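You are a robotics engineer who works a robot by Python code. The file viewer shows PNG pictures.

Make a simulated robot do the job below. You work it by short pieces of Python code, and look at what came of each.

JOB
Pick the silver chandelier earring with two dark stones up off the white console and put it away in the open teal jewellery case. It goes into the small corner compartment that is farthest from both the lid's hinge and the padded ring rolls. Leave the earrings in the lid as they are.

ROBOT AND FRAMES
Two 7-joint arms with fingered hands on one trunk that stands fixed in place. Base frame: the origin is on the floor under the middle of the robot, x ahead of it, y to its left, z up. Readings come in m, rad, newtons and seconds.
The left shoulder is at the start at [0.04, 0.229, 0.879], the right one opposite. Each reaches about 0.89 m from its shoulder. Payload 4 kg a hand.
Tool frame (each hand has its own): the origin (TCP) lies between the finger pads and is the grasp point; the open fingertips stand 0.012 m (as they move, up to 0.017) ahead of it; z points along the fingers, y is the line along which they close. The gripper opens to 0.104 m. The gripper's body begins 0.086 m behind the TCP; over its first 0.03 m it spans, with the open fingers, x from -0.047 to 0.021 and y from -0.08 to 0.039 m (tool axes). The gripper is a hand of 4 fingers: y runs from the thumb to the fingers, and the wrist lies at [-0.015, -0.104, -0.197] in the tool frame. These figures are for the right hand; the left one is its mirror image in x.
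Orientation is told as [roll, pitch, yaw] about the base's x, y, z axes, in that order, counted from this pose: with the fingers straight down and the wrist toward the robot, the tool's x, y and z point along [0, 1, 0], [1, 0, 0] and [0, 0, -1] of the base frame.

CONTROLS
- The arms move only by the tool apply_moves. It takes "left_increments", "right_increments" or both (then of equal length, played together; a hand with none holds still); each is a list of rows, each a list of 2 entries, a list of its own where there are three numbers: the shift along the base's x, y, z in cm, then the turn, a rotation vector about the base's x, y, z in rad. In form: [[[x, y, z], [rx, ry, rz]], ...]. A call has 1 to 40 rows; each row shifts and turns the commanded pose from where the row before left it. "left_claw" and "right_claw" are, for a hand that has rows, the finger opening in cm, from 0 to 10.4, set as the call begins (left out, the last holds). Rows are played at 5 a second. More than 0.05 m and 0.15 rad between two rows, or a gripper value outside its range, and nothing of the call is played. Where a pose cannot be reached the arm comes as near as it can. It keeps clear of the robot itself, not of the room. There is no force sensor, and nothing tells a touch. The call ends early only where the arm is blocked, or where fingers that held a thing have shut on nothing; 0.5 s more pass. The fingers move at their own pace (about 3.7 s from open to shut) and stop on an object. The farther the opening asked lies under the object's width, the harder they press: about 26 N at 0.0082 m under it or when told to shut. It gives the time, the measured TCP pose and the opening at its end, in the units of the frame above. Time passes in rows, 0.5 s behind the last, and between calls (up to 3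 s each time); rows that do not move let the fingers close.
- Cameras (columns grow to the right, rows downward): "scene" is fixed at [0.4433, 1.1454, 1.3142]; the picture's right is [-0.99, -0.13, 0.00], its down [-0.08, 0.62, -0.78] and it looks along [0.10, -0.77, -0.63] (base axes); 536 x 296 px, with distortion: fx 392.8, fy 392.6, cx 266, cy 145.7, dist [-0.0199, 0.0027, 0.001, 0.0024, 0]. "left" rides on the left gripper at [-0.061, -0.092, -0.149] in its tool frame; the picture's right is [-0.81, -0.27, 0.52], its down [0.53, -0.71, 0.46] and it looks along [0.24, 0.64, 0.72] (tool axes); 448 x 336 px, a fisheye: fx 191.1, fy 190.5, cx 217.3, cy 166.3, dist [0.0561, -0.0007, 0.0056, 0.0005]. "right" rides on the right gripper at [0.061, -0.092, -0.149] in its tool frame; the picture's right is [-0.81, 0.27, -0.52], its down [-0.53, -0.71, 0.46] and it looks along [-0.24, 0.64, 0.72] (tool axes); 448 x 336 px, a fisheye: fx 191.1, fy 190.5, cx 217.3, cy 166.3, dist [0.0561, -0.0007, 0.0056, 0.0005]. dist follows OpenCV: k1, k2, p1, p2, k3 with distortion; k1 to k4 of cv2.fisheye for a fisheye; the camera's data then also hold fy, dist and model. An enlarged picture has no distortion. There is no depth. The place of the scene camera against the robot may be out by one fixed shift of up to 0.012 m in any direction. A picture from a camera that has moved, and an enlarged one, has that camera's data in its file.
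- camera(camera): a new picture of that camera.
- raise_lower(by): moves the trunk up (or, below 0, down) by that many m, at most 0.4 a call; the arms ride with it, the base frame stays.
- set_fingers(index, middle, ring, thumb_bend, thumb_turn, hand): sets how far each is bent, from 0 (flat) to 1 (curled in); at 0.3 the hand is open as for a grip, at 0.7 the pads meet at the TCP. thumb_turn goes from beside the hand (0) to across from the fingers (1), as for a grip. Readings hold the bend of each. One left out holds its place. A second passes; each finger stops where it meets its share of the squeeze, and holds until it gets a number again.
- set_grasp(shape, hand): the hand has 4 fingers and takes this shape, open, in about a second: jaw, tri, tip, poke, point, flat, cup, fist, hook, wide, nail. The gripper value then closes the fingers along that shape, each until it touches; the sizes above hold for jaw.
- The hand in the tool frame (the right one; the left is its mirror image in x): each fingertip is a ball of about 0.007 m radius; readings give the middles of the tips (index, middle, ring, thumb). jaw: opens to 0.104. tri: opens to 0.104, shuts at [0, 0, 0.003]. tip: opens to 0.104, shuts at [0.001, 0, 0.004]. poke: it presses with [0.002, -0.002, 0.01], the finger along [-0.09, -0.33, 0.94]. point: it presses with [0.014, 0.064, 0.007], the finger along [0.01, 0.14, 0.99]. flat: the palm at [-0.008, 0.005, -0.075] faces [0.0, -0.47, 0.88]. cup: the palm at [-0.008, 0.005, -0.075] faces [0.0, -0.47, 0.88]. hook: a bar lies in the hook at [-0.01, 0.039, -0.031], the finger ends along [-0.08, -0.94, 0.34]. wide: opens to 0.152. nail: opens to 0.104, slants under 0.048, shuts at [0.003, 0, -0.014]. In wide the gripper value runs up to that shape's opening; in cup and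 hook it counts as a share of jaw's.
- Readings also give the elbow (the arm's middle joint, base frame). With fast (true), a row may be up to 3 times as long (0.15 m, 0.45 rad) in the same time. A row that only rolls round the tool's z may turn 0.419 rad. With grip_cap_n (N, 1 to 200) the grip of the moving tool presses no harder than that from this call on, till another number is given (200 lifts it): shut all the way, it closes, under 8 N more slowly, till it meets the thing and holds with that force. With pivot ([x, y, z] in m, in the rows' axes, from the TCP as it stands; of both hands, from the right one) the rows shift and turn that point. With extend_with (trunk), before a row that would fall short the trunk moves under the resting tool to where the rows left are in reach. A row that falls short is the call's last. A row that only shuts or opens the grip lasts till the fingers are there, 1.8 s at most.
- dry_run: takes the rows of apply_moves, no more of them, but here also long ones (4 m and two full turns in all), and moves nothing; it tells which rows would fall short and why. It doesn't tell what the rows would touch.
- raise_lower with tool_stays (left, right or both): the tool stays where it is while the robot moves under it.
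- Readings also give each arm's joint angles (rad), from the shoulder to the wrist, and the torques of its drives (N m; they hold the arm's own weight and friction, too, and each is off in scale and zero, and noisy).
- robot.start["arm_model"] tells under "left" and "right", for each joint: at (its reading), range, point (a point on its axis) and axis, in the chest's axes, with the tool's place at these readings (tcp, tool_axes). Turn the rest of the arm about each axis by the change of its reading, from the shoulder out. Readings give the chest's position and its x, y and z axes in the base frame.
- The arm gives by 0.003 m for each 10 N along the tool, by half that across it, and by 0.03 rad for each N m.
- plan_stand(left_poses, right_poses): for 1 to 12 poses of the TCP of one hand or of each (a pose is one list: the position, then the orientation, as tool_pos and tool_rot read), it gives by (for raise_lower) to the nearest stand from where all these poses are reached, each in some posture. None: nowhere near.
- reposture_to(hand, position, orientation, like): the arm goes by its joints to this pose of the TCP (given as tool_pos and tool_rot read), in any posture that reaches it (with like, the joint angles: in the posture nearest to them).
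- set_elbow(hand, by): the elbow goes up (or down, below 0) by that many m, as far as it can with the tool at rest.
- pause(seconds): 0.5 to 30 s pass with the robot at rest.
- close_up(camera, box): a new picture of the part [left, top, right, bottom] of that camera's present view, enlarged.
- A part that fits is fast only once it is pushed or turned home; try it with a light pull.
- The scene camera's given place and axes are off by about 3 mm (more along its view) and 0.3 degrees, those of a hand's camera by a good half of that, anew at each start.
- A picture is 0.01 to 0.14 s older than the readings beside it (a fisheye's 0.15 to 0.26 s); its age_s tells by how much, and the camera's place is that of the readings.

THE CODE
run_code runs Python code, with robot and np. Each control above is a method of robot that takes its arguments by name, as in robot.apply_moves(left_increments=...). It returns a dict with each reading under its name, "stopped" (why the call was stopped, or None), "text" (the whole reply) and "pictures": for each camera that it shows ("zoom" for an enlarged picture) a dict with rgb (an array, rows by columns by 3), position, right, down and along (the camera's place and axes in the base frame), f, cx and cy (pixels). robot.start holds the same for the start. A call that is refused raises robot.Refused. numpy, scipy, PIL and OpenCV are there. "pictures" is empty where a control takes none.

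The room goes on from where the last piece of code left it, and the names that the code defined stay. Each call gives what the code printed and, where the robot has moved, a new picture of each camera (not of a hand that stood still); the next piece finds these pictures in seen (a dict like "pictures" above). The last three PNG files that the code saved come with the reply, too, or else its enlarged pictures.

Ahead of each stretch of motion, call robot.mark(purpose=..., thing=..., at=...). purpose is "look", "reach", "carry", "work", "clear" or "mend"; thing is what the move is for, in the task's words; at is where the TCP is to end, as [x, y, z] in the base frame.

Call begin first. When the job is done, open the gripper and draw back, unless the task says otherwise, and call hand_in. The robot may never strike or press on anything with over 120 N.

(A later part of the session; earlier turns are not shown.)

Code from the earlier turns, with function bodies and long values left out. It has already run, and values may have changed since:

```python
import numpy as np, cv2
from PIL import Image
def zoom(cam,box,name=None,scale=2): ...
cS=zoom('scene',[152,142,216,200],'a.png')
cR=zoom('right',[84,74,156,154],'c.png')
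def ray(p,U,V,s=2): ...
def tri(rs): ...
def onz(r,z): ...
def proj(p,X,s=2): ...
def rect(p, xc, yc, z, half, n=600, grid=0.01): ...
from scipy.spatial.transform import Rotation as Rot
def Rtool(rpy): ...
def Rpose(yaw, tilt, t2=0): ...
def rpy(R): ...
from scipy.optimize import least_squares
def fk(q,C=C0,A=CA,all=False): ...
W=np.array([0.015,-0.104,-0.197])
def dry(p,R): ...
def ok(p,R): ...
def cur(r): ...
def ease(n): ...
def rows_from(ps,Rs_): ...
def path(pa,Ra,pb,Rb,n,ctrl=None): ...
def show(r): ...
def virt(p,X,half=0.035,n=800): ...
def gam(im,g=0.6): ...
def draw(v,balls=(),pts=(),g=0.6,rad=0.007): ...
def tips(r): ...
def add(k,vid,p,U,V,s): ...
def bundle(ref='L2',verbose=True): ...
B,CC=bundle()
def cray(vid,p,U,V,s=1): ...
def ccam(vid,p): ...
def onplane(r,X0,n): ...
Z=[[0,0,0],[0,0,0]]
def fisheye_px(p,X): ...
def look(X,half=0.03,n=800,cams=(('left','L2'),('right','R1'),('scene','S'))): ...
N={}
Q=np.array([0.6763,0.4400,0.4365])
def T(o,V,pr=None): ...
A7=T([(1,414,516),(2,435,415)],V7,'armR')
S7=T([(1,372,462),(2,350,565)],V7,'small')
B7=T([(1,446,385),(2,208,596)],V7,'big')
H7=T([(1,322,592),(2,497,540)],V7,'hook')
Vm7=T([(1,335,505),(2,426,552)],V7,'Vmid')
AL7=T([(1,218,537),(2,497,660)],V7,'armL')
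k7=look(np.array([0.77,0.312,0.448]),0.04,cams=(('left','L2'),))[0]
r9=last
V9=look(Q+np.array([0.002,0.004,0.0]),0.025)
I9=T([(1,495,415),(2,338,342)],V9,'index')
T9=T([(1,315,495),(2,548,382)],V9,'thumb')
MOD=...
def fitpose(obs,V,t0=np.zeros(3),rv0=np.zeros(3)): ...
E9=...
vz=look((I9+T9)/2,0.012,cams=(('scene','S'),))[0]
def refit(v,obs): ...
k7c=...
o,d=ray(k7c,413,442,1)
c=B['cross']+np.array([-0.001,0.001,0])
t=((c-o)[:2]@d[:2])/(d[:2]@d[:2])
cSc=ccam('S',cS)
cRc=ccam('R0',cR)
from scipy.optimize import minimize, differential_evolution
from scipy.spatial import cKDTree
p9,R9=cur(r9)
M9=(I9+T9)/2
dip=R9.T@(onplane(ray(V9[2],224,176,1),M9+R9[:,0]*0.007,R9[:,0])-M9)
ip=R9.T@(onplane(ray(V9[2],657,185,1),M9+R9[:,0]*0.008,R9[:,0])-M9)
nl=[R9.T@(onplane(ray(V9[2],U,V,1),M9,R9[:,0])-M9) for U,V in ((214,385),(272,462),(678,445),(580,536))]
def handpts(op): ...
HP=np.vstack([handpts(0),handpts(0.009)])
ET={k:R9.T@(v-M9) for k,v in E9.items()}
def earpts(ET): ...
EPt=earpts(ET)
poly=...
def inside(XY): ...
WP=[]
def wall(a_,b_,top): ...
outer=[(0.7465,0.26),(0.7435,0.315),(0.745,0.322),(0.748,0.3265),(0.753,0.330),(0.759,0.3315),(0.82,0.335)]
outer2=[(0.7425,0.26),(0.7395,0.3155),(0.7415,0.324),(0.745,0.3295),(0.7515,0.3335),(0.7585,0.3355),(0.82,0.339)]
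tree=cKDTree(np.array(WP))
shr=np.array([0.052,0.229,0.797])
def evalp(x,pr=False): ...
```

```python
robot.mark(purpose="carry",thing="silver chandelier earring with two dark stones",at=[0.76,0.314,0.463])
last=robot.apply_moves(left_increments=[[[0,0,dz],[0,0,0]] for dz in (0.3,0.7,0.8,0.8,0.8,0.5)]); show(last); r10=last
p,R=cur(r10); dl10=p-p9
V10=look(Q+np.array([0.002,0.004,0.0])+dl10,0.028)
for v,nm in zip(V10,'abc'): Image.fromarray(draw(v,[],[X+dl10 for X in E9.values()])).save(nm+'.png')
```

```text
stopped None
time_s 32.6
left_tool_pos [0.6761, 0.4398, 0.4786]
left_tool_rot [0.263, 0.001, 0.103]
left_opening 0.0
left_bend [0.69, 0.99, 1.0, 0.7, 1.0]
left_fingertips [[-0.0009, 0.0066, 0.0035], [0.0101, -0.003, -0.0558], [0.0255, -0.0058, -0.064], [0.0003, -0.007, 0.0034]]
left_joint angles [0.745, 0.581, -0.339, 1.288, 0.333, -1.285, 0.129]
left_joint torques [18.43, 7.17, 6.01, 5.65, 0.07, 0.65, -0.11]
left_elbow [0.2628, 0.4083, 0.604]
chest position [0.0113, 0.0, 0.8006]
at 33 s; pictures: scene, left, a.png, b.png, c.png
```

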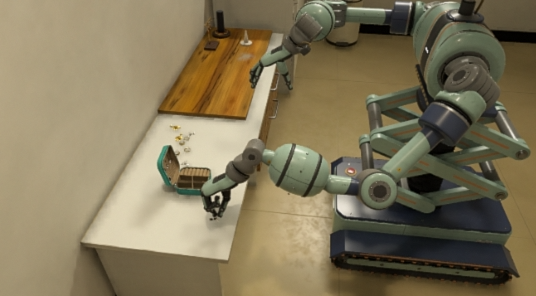

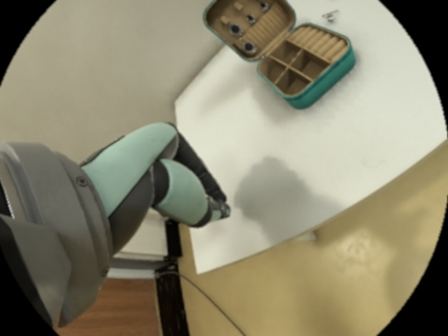

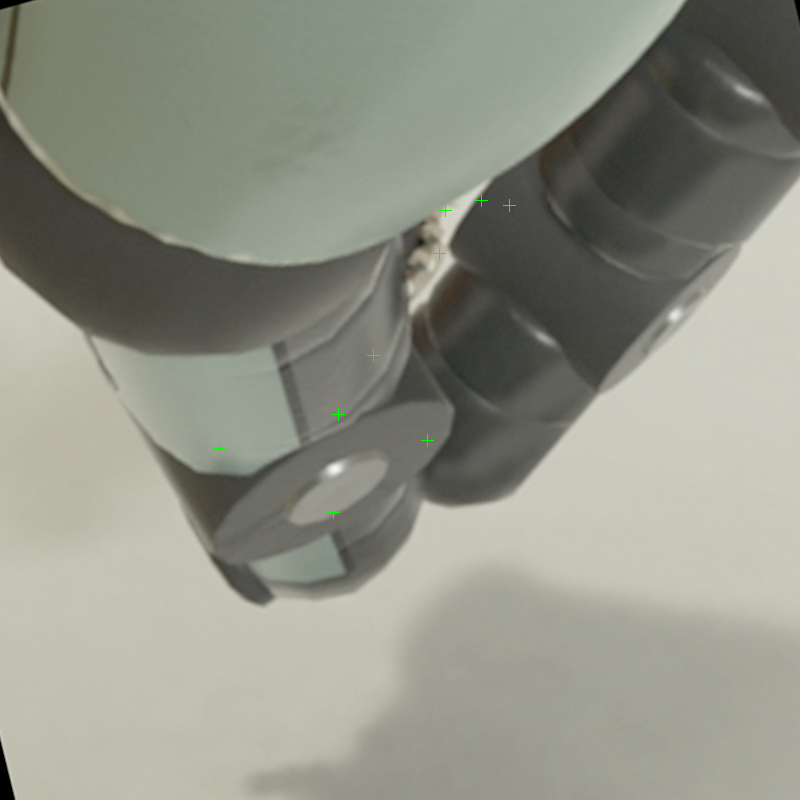

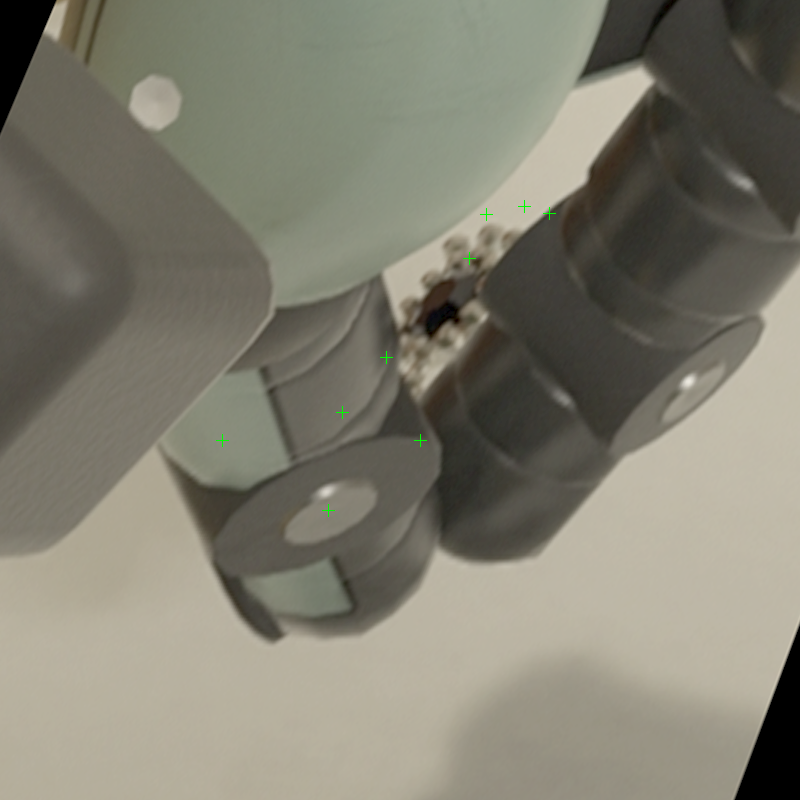

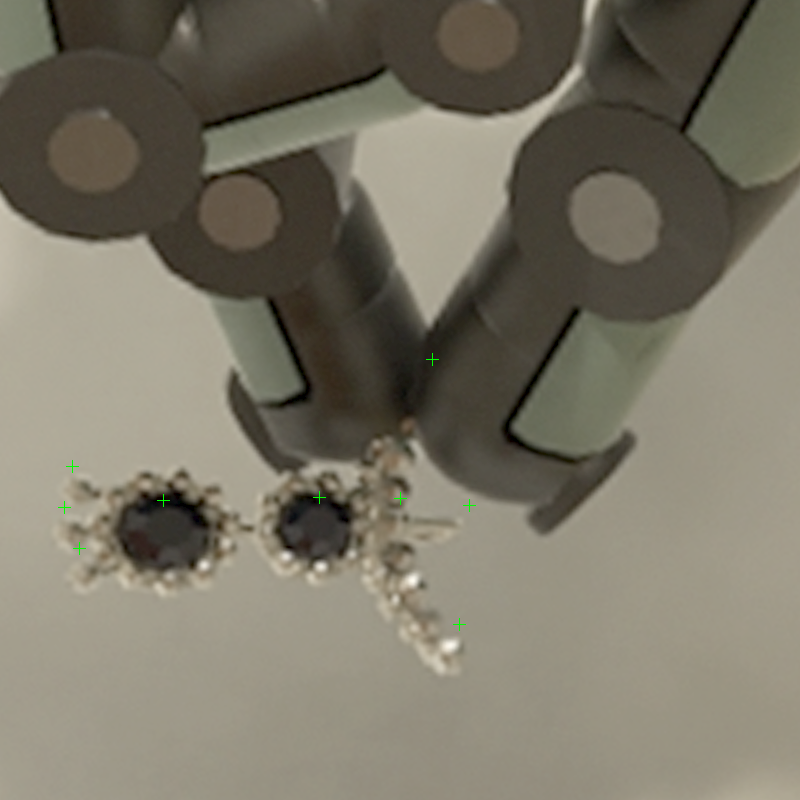

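```python
I10=T([(1,497,470),(2,338,372)],V10,'index'); T10=T([(1,338,535),(2,520,398)],V10,'thumb'); M10=(I10+T10)/2
E10,x10=fitpose([('big',1,447,303),('big',2,164,532),('small',2,316,528),('armL',2,443,655),('beadL',2,85,573),('beadM',2,72,533),('beadR',2,80,492),('beadL',1,457,249),('beadM',1,491,239),('hook',2,458,526)],V10,dl10)
for k,v in E10.items(): print(k,v,v-M10)
p10,R10=cur(r10); print('mid',M10,'tool',R10.T@(M10-p10))
ET={k:R10.T@(v-M10) for k,v in E10.items()}; EPt=earpts(ET)
for nm,U,Vv in (('ringPIP',92,150),('ringDIP',478,35)): print(nm,R10.T@(onplane(ray(V10[2],U,Vv,1),M10+R10[:,0]*0.038,R10[:,0])-M10))
for bnd in ([(-40,40),(-20,30),(-5,20)],[(-40,40),(-30,30),(-5,20)],[(-30,20),(-25,15),(0,15)]):
    s=differential_evolution(evalp,[(0.74,0.79),(0.295,0.335),(0.44,0.475)]+bnd,seed=1,maxiter=200,popsize=20,tol=1e-5,polish=False); evalp(s.x,True)
```

```text
index [0.6836 0.4385 0.4702] [np.float64(0.6), np.float64(0.6)]
thumb [0.6703 0.4375 0.4711] [np.float64(0.8), np.float64(0.8)]
rms px 7.77330288772465 x [ 0.0015 -0.0005  0.0355  0.0345 -0.3961  0.0695]
big [0.6903 0.4561 0.4701] [ 0.0134  0.0181 -0.0005]
small [0.6814 0.4501 0.4673] [ 0.0045  0.0121 -0.0034]
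armL [0.6713 0.4517 0.459 ] [-0.0056  0.0137 -0.0117]
armR [0.6774 0.4381 0.4711] [0.0005 0.0001 0.0004]
Vmid [0.6769 0.4469 0.4655] [-0.      0.0089 -0.0052]
hook [0.6747 0.4417 0.4612] [-0.0022  0.0037 -0.0095]
beadL [0.6945 0.4613 0.4692] [ 0.0176  0.0233 -0.0015]
beadM [0.6961 0.4596 0.4713] [0.0192 0.0216 0.0006]
beadR [0.6965 0.457  0.4729] [0.0195 0.019  0.0022]
mid [0.6769 0.438  0.4707] tool [-0.0039  0.0006  0.0072]
ringPIP [ 0.038   0.018  -0.0404]
ringDIP [ 0.038  -0.0078 -0.0545]
[  0.7564   0.3083   0.4661  12.8008 -19.9837   9.1963] hand clr 0.002 ear clr 0.003 com z 0.4553 low 0.4478 reach 0.648
[  0.7558   0.31     0.4658  16.1823 -29.9917   9.7117] hand clr 0.002 ear clr 0.003 com z 0.4535 low 0.4454 reach 0.648
[  0.7561   0.3092   0.466   14.3104 -24.9986   9.3384] hand clr 0.002 ear clr 0.003 com z 0.4544 low 0.4469 reach 0.648
at 33 s; pictures: none, as the robot has not moved
```

```python
V10=look(Q+np.array([0.002,0.004,0.0])+dl10,0.028)
for v,nm in zip(V10,'abc'): Image.fromarray(draw(v,[I9+dl10,T9+dl10],[X+dl10 for X in E9.values()],rad=0.0068)).save(nm+'.png')
```

```text
at 33 s; pictures: a.png, b.png, c.png
```

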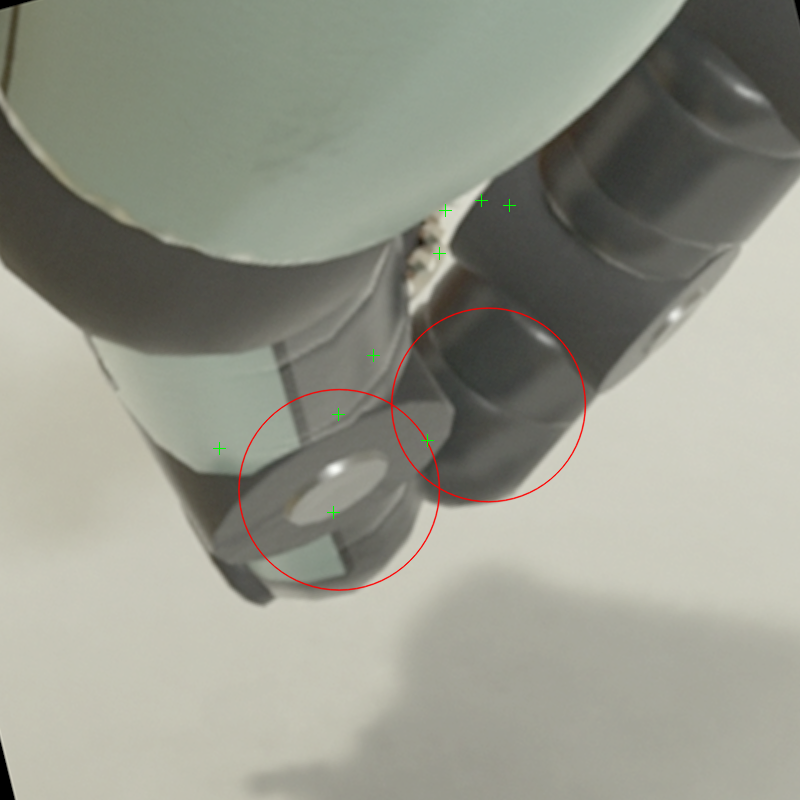

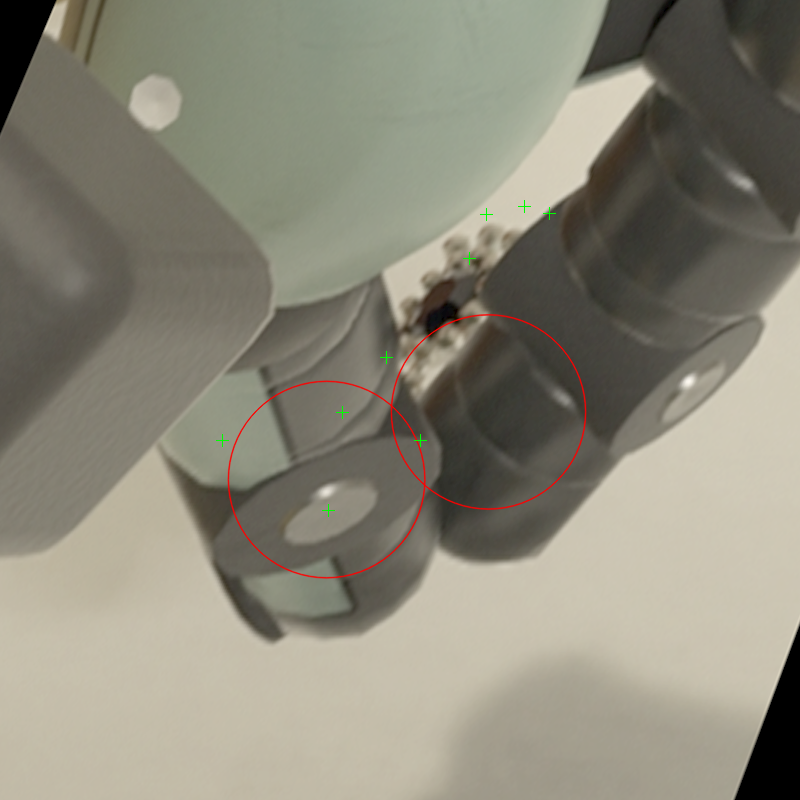

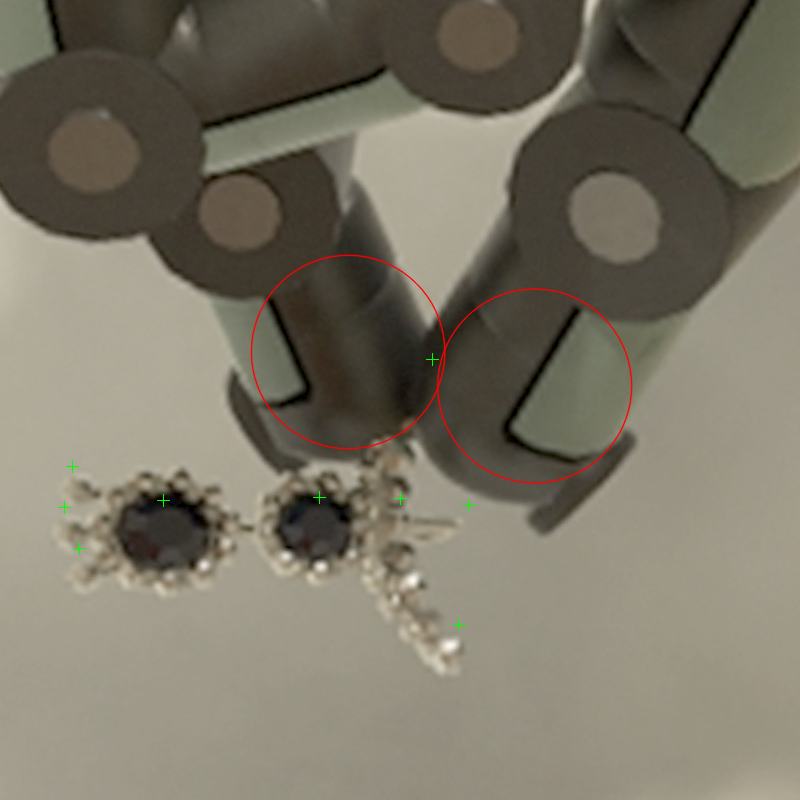

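```python
s=differential_evolution(evalp,[(0.74,0.79),(0.295,0.335),(0.44,0.475),(-10,40),(-42,0),(0,20)],seed=1,maxiter=200,popsize=20,tol=1e-5,polish=False); evalp(s.x,True)
xr=s.x; Rp=Rpose(*xr[3:]); MT=R9.T@(M9-p9); print(MT)
pfin=xr[:3]-Rp@MT
pb=np.array([pfin[0],pfin[1],pfin[2]+0.024])
pa,Ra=cur(last)
rows=path(pa,Ra,pb,Rp,13,ctrl=(pa+(pb-pa)*0.25+[0,0,0.025],pa+(pb-pa)*0.85+[0,0,0.02]))
print(pfin,pb,max(np.linalg.norm(x[0]) for x in rows),max(np.linalg.norm(x[1]) for x in rows))
d=robot.dry_run(left_increments=rows+[[[0,0,-2.6],[0,0,0]]]); print(d['text'])
if d['text'].startswith('every'):
    robot.mark(purpose="carry",thing="silver chandelier earring with two dark stones",at=[float(v) for v in pfin])
    last=robot.apply_moves(left_increments=rows+[Z]); show(last); r11=last
    p11,R11=cur(r11); M11=p11+R11@MT
    V11=look(M11+np.array([0.006,0,-0.018]),0.042,900)
    for v,nm in zip(V11,'abc'): Image.fromarray(draw(v,[M11+R11@[0,.0066,0],M11+R11@[0,-.007,0]],[M11+R11@X for X in ET.values()]+[B[k] for k in ('cross','div_front','div_left','div_roll','roll_front')],rad=0.0068,g=0.7)).save(nm+'.png')
```

```text
[  0.755    0.3121   0.4644  24.9736 -41.9985  13.862 ] hand clr 0.002 ear clr 0.003 com z 0.4506 low 0.4409 reach 0.648
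[-0.0014  0.0001  0.0036]
[0.7543 0.3155 0.4661] [0.7543 0.3155 0.4901] 2.028325280913079 0.12118351480534381
every row is in reach
left fingertips at the last pose, as now bent (base frame): [[0.76, 0.314, 0.461], [0.745, 0.36, 0.499], [0.738, 0.376, 0.495], [0.748, 0.312, 0.463]]
stopped None
time_s 35.5
left_tool_pos [0.7555, 0.316, 0.49]
left_tool_rot [-0.75, 0.179, 0.269]
left_opening 0.0
left_bend [0.69, 0.99, 1.0, 0.7, 1.0]
left_fingertips [[-0.0009, 0.0066, 0.0035], [0.0101, -0.003, -0.0558], [0.0255, -0.0058, -0.064], [0.0003, -0.007, 0.0034]]
left_joint angles [0.984, 0.333, 0.033, 0.668, 0.806, -1.145, 0.197]
left_joint torques [22.06, 3.48, 2.17, 7.68, 0.82, 0.63, -0.11]
left_elbow [0.327, 0.341, 0.6453]
chest position [0.0114, 0.0, 0.8006]
at 36 s; pictures: scene, left, a.png, b.png, c.png
```

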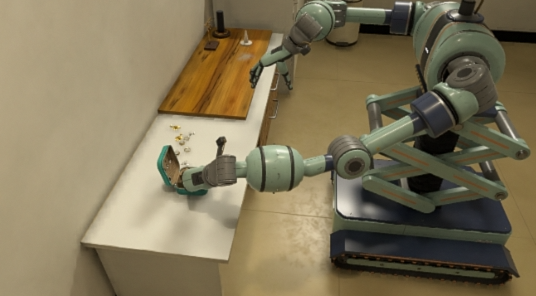

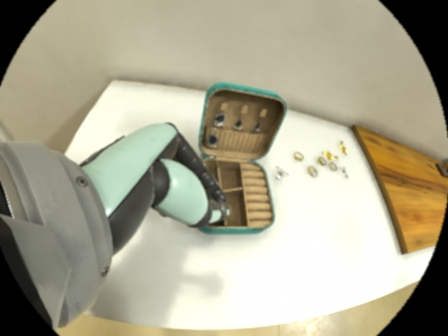

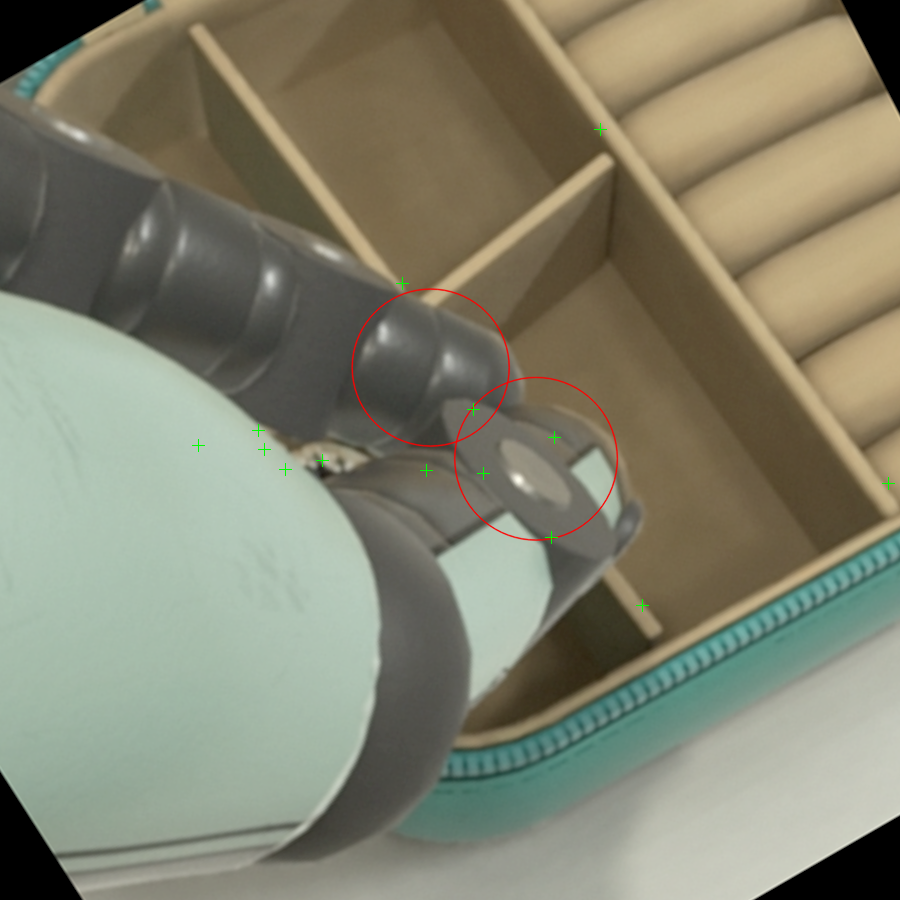

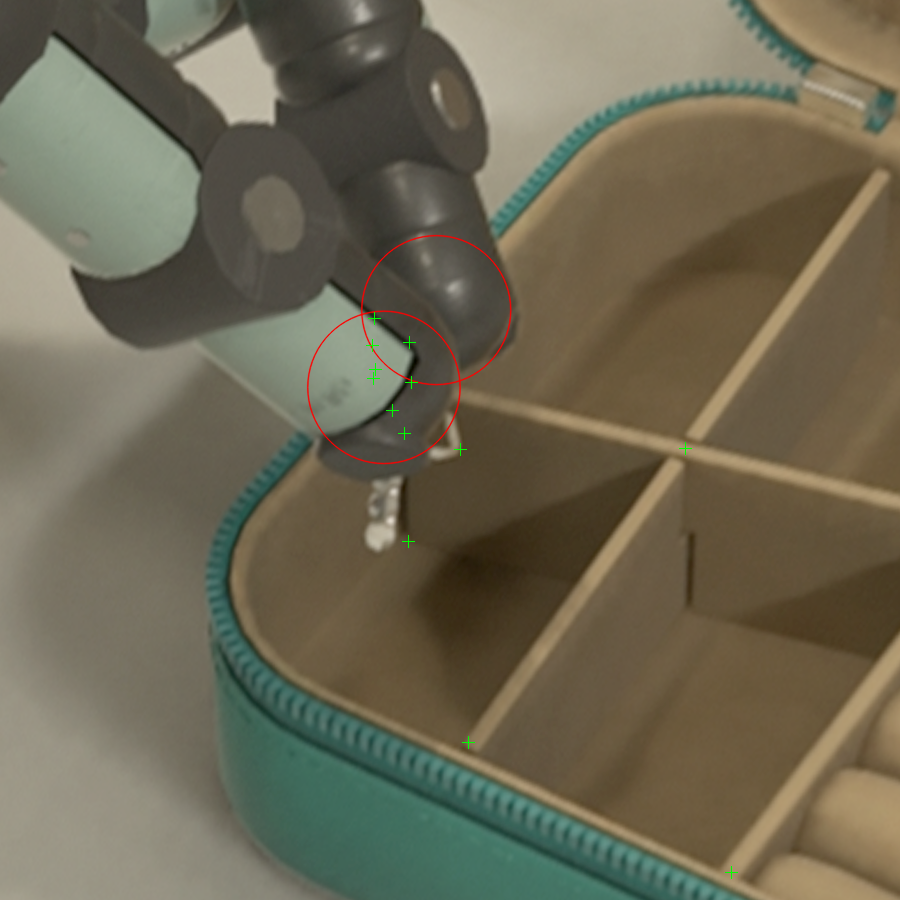

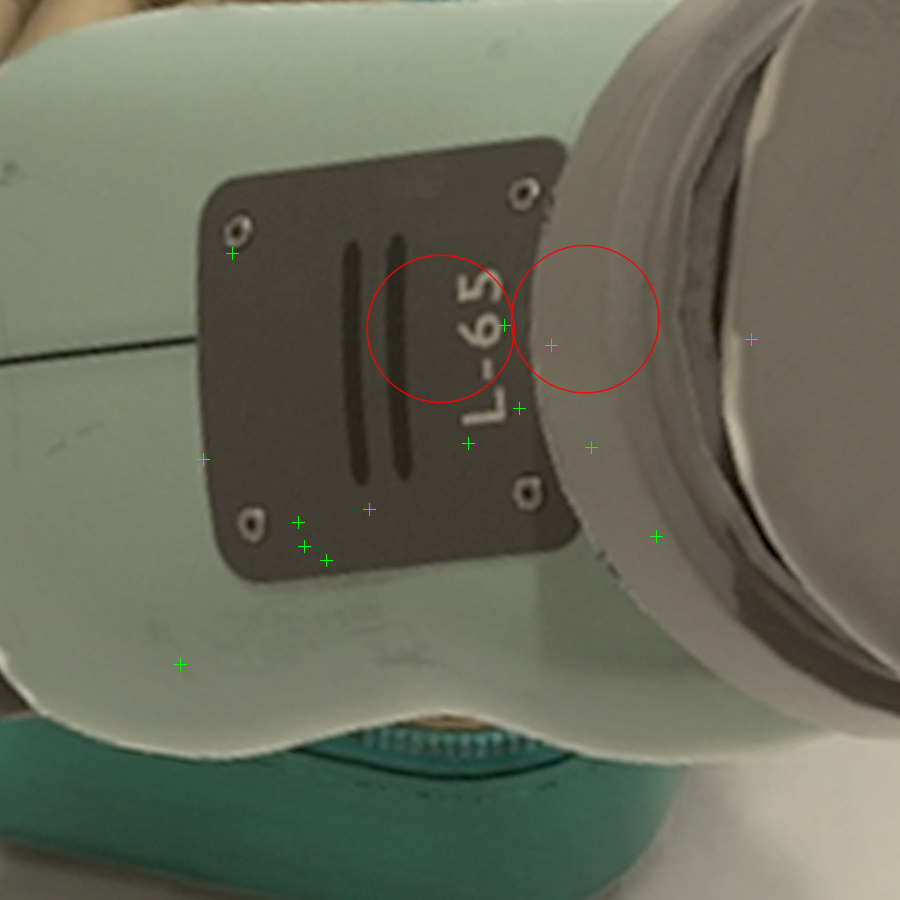

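```python
Lc=refit(V11[0],[(B['div_hinge'],197,31),(B['div_roll'],608,160),(B['div_front'],656,632),(B['roll_front'],890,510)])
Rc=refit(V11[1],[(B['div_hinge'],882,176),(B['cross'],686,449),(B['div_front'],470,744),(B['roll_front'],730,873)])
VV=[Lc,Rc]
I11=T([(0,445,388),(1,443,303)],VV,'index'); T11=T([(0,552,485),(1,385,380)],VV,'thumb'); ip11=T([(0,535,472),(1,273,214)],VV,'thumbIP'); dp11=T([(0,328,250),(1,451,98)],VV,'indexDIP')
print('mid by balls',(I11+T11)/2,'by readings',M11,'by knuckles',ip11-R11@(ip+[-0.0085,0,0]),dp11-R11@(dip+[-0.0075,0,0]))
ET9={k:R9.T@(v-M9) for k,v in E9.items()}; ET10=dict(ET)
Mm=(I11+T11)/2
for nm,E_ in (('9',ET9),('10',ET10)):
    print(nm,{k:proj(Rc,Mm+R11@E_[k],1).round() for k in ('armL','hook')},proj(Lc,Mm+R11@E_['big'],1).round())
    print({k:(Mm+R11@E_[k]).round(4) for k in ('armL','hook','beadL','beadM','beadR')})
vz=look(Mm+R11@ET9['big'],0.012,cams=(('left','L2'),))[0]
Image.fromarray(draw(vz,g=0.8)).save('a.png')
vz=look(Mm+np.array([0,0.02,0]),0.09,cams=(('right','R1'),))[0]
Image.fromarray(draw(vz,g=0.8)).save('b.png')
```

```text
refit [ 0.001   0.001   0.0043  0.0002 -0.0036 -0.0043] 3.427251299056593
refit [-0.0005 -0.0001  0.0007  0.0005  0.0003 -0.0011] 1.4581335220874507
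index [0.7632 0.314  0.4881] [np.float64(0.1), np.float64(0.1)]
thumb [0.7495 0.3106 0.4909] [np.float64(0.0), np.float64(0.0)]
thumbIP [0.742  0.3169 0.5131] [np.float64(0.2), np.float64(0.2)]
indexDIP [0.7726 0.3202 0.5027] [np.float64(0.3), np.float64(0.3)]
mid by balls [0.7563 0.3123 0.4895] by readings [0.7562 0.3126 0.4884] by knuckles [0.7535 0.3113 0.4893] [0.7583 0.3105 0.4884]
9 {'armL': array([373., 525.]), 'hook': array([441., 448.])} [343. 459.]
{'armL': array([0.7484, 0.3114, 0.4729]), 'hook': array([0.753 , 0.307 , 0.4816]), 'beadL': array([0.7715, 0.3247, 0.468 ]), 'beadM': array([0.7735, 0.3253, 0.4703]), 'beadR': array([0.7743, 0.3249, 0.4733])}
10 {'armL': array([412., 535.]), 'hook': array([464., 443.])} [340. 484.]
{'armL': array([0.7499, 0.308 , 0.4723]), 'hook': array([0.7547, 0.3057, 0.4816]), 'beadL': array([0.7693, 0.3263, 0.4674]), 'beadM': array([0.7709, 0.3276, 0.4697]), 'beadR': array([0.7715, 0.3277, 0.4728])}
at 36 s; pictures: a.png, b.png
```

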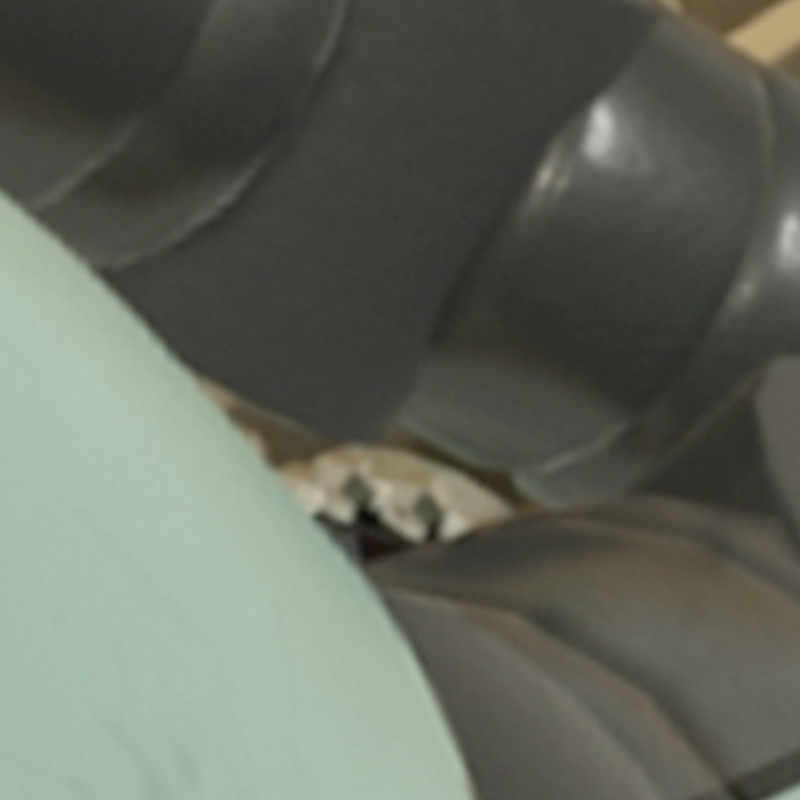

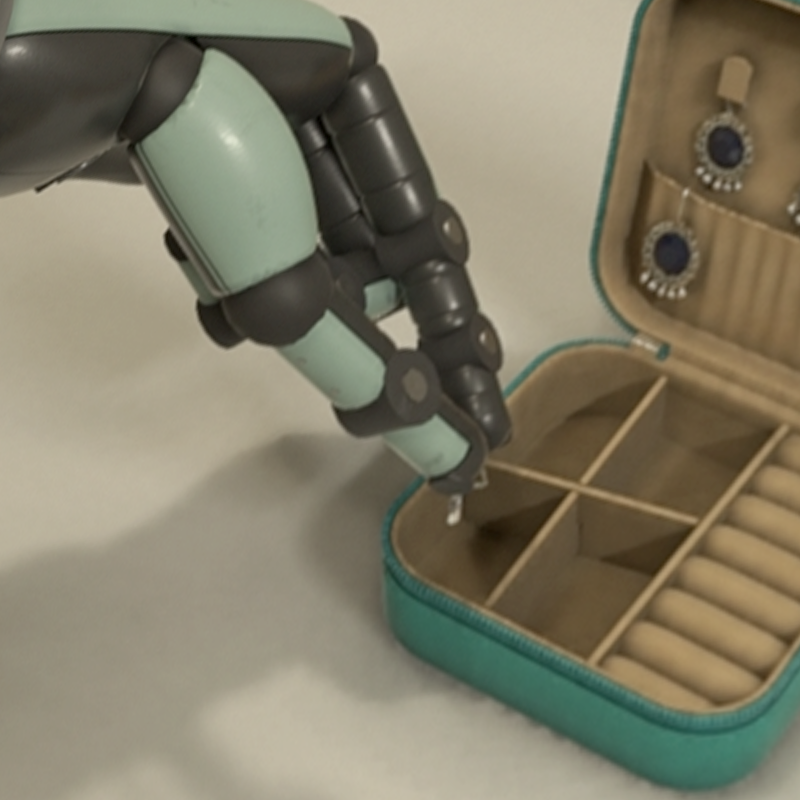

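```python
ET={k:0.75*ET9[k]+0.25*ET10[k] for k in ET9}; EPt=earpts(ET); HP=np.vstack([handpts(o) for o in (0,0.006,0.013)])
for z in (0.466,0.465,0.464,0.463,0.462): evalp(np.r_[0.7588,0.3127,z,xr[3:]],True)
tgt=np.array([0.7588,0.3127,0.4640]); Mnow=np.array([0.7562,0.3121,0.4890])
dl=(tgt-Mnow)*100
rows=[[[float(dl[0]*a_),float(dl[1]*a_),float(dl[2]*b_)],[0,0,0]] for a_,b_ in zip((.35,.45,.2,0,0,0),np.diff(ease(6)))]
last=robot.apply_moves(left_increments=rows); show(last); r12=last
p12,R12=cur(r12); M12=Mnow+p12-p11; print(M12)
V12=look(np.array([0.764,0.314,0.455]),0.042,900,cams=(('left','L2'),('right','R1')))
for v,nm in zip(V12,'ab'): Image.fromarray(draw(v,[M12+R12@[0,.0066,0],M12+R12@[0,-.007,0]],[M12+R12@X for X in ET.values()]+[B[k] for k in ('cross','div_front','div_left','div_roll','roll_front')],rad=0.0068,g=0.7)).save(nm+'.png')
```

```text
[  0.7588   0.3127   0.466   24.9736 -41.9985  13.862 ] hand clr 0.0039 ear clr 0.0043 com z 0.4526 low 0.4429 reach 0.651
[  0.7588   0.3127   0.465   24.9736 -41.9985  13.862 ] hand clr 0.0029 ear clr 0.0043 com z 0.4516 low 0.4419 reach 0.651
[  0.7588   0.3127   0.464   24.9736 -41.9985  13.862 ] hand clr 0.002 ear clr 0.0043 com z 0.4506 low 0.4409 reach 0.652
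[  0.7588   0.3127   0.463   24.9736 -41.9985  13.862 ] hand clr 0.0011 ear clr 0.0043 com z 0.4496 low 0.4399 reach 0.652
[  0.7588   0.3127   0.462   24.9736 -41.9985  13.862 ] hand clr 0.0005 ear clr 0.0043 com z 0.4486 low 0.4389 reach 0.652
stopped None
time_s 37.2
left_tool_pos [0.7565, 0.3172, 0.4653]
left_tool_rot [-0.747, 0.18, 0.272]
left_opening 0.0
left_bend [0.69, 0.99, 1.0, 0.7, 1.0]
left_fingertips [[-0.0009, 0.0066, 0.0035], [0.0101, -0.003, -0.0558], [0.0255, -0.0058, -0.064], [0.0003, -0.007, 0.0034]]
left_joint angles [1.009, 0.323, 0.042, 0.548, 0.82, -1.077, 0.117]
left_joint torques [21.63, 3.52, 1.69, 7.3, 0.7, 0.43, -0.05]
left_elbow [0.3306, 0.3389, 0.6527]
chest position [0.0113, 0.0, 0.8006]
[0.7572 0.3133 0.4643]
at 37 s; pictures: scene, left, a.png, b.png
```

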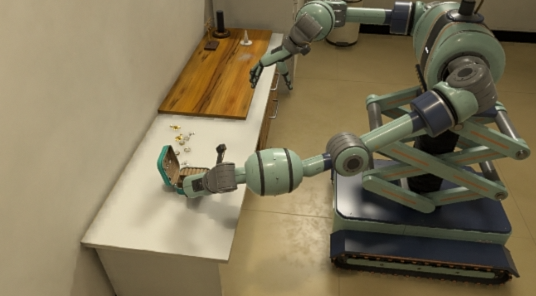

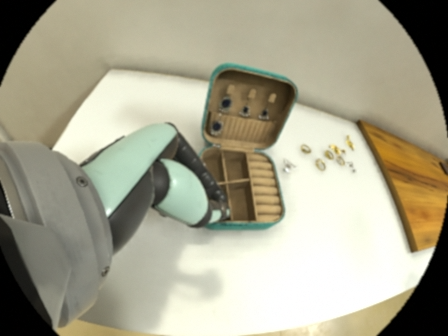

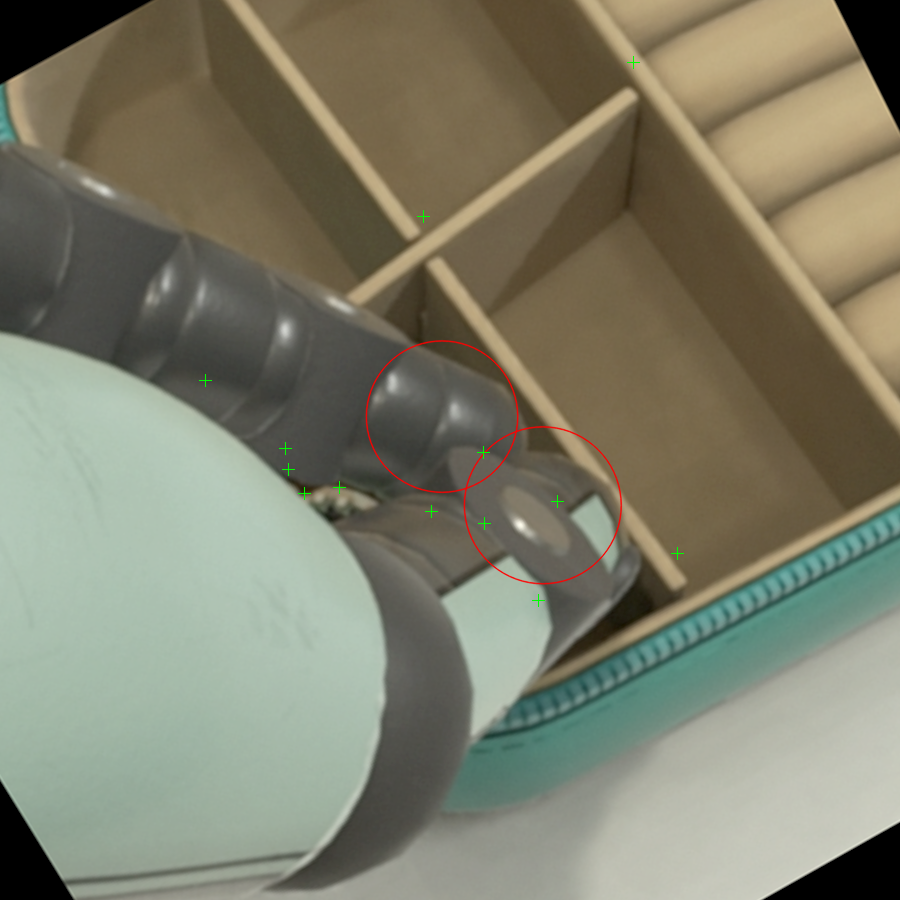

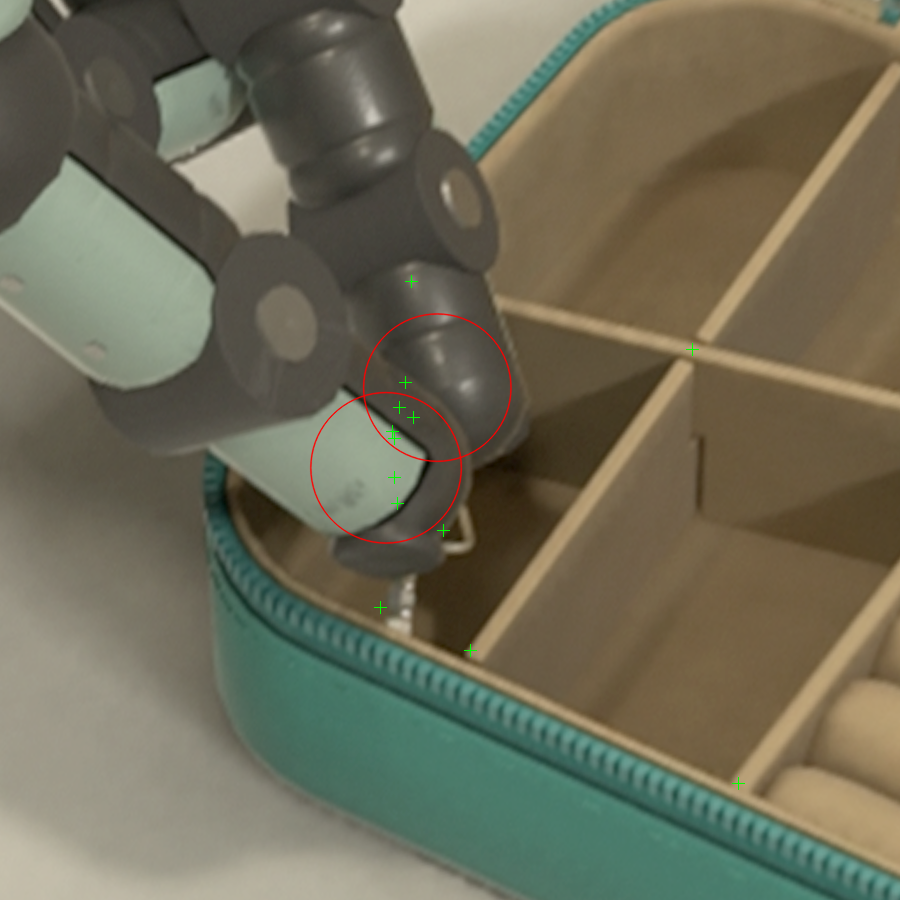

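```python
robot.mark(purpose="clear",thing="silver chandelier earring with two dark stones",at=[0.68,0.36,0.56])
last=robot.apply_moves(left_increments=[Z],left_claw=1.2); show(last); r13=last
V13=look(np.array([0.764,0.314,0.452]),0.042,900,cams=(('left','L2'),('right','R1')))
for v,nm in zip(V13,'ab'): Image.fromarray(draw(v,[],[B[k] for k in ('cross','div_front','div_left','div_roll','roll_front')],g=0.7)).save(nm+'.png')
```

```text
stopped None
time_s 38.7
left_tool_pos [0.7559, 0.3167, 0.4655]
left_tool_rot [-0.747, 0.18, 0.272]
left_opening 0.0115
left_bend [0.65, 0.95, 0.95, 0.66, 1.0]
left_fingertips [[-0.0016, 0.0127, 0.0038], [0.0078, -0.0042, -0.0509], [0.025, -0.0071, -0.0557], [-0.0004, -0.0145, 0.0029]]
left_joint angles [1.005, 0.323, 0.042, 0.553, 0.82, -1.077, 0.119]
left_joint torques [22.14, 3.86, 1.95, 7.13, 0.81, 0.55, -0.08]
left_elbow [0.3336, 0.339, 0.6507]
chest position [0.0113, 0.0, 0.8006]
at 39 s; pictures: scene, left, a.png, b.png
```

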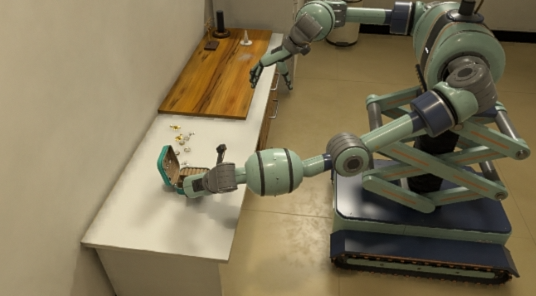

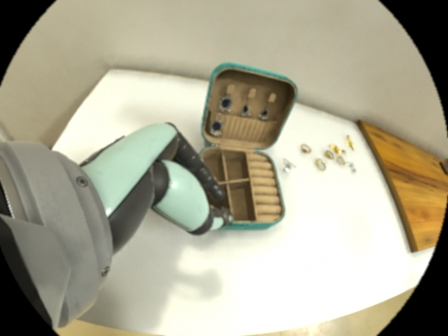

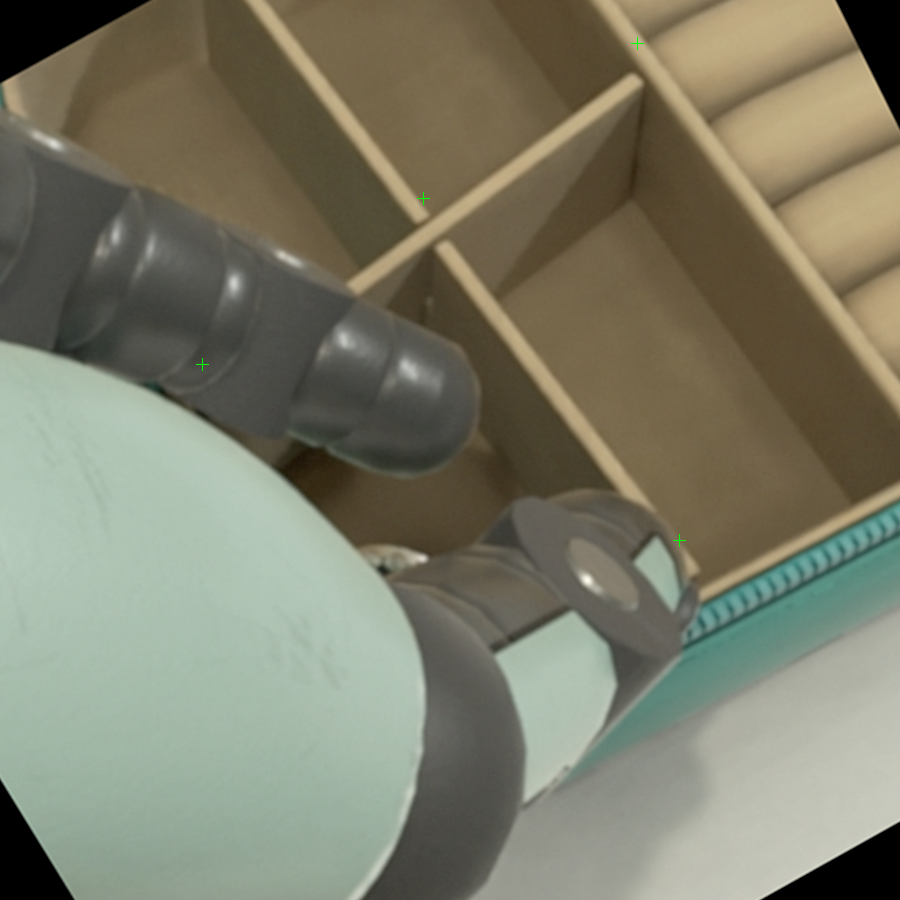

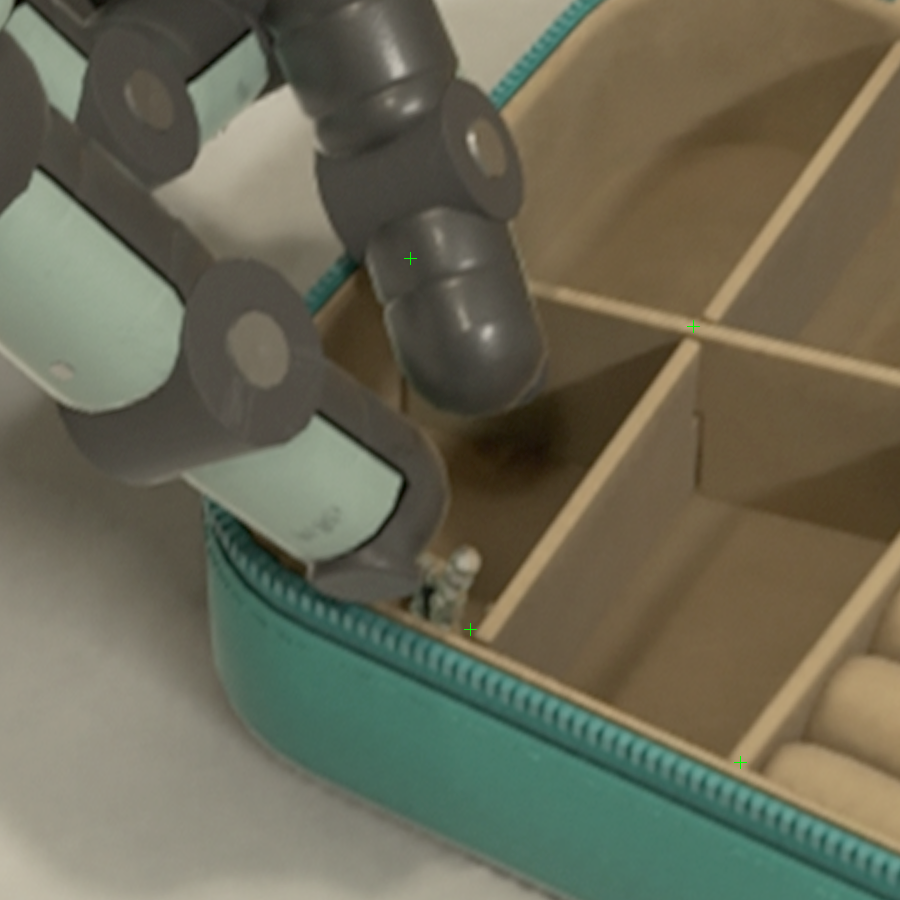

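```python
pa,Ra=cur(last); pb=np.array([0.725,0.385,0.585])
robot.mark(purpose="clear",thing="silver chandelier earring with two dark stones",at=[float(v) for v in pb])
rows=path(pa,Ra,pb,Ra,9,ctrl=(pa+[0,0,0.06],pb+[0.01,-0.03,-0.025]))
last=robot.apply_moves(left_increments=rows,left_claw=7.0); show(last); r14=last
V14=look(np.array([0.764,0.316,0.442]),0.035,900)
for v,nm in zip(V14,'abc'): Image.fromarray(draw(v,[],[B[k] for k in ('cross','div_front','div_left','div_roll','roll_front')],g=0.7)).save(nm+'.png')
```

```text
stopped None
time_s 40.9
left_tool_pos [0.7256, 0.3844, 0.5859]
left_tool_rot [-0.747, 0.18, 0.274]
left_opening 0.0712
left_bend [0.43, 0.93, 0.95, 0.43, 1.0]
left_fingertips [[0.0002, 0.0419, 0.0038], [0.0078, -0.0036, -0.0468], [0.025, -0.0071, -0.0557], [-0.0004, -0.0433, 0.0032]]
left_joint angles [1.021, 0.466, 0.072, 0.848, 0.834, -1.389, 0.271]
left_joint torques [20.64, 5.35, 2.23, 6.73, 0.83, 0.58, -0.11]
left_elbow [0.3169, 0.3842, 0.6669]
chest position [0.0113, 0.0, 0.8006]
at 41 s; pictures: scene, left, a.png, b.png, c.png
```

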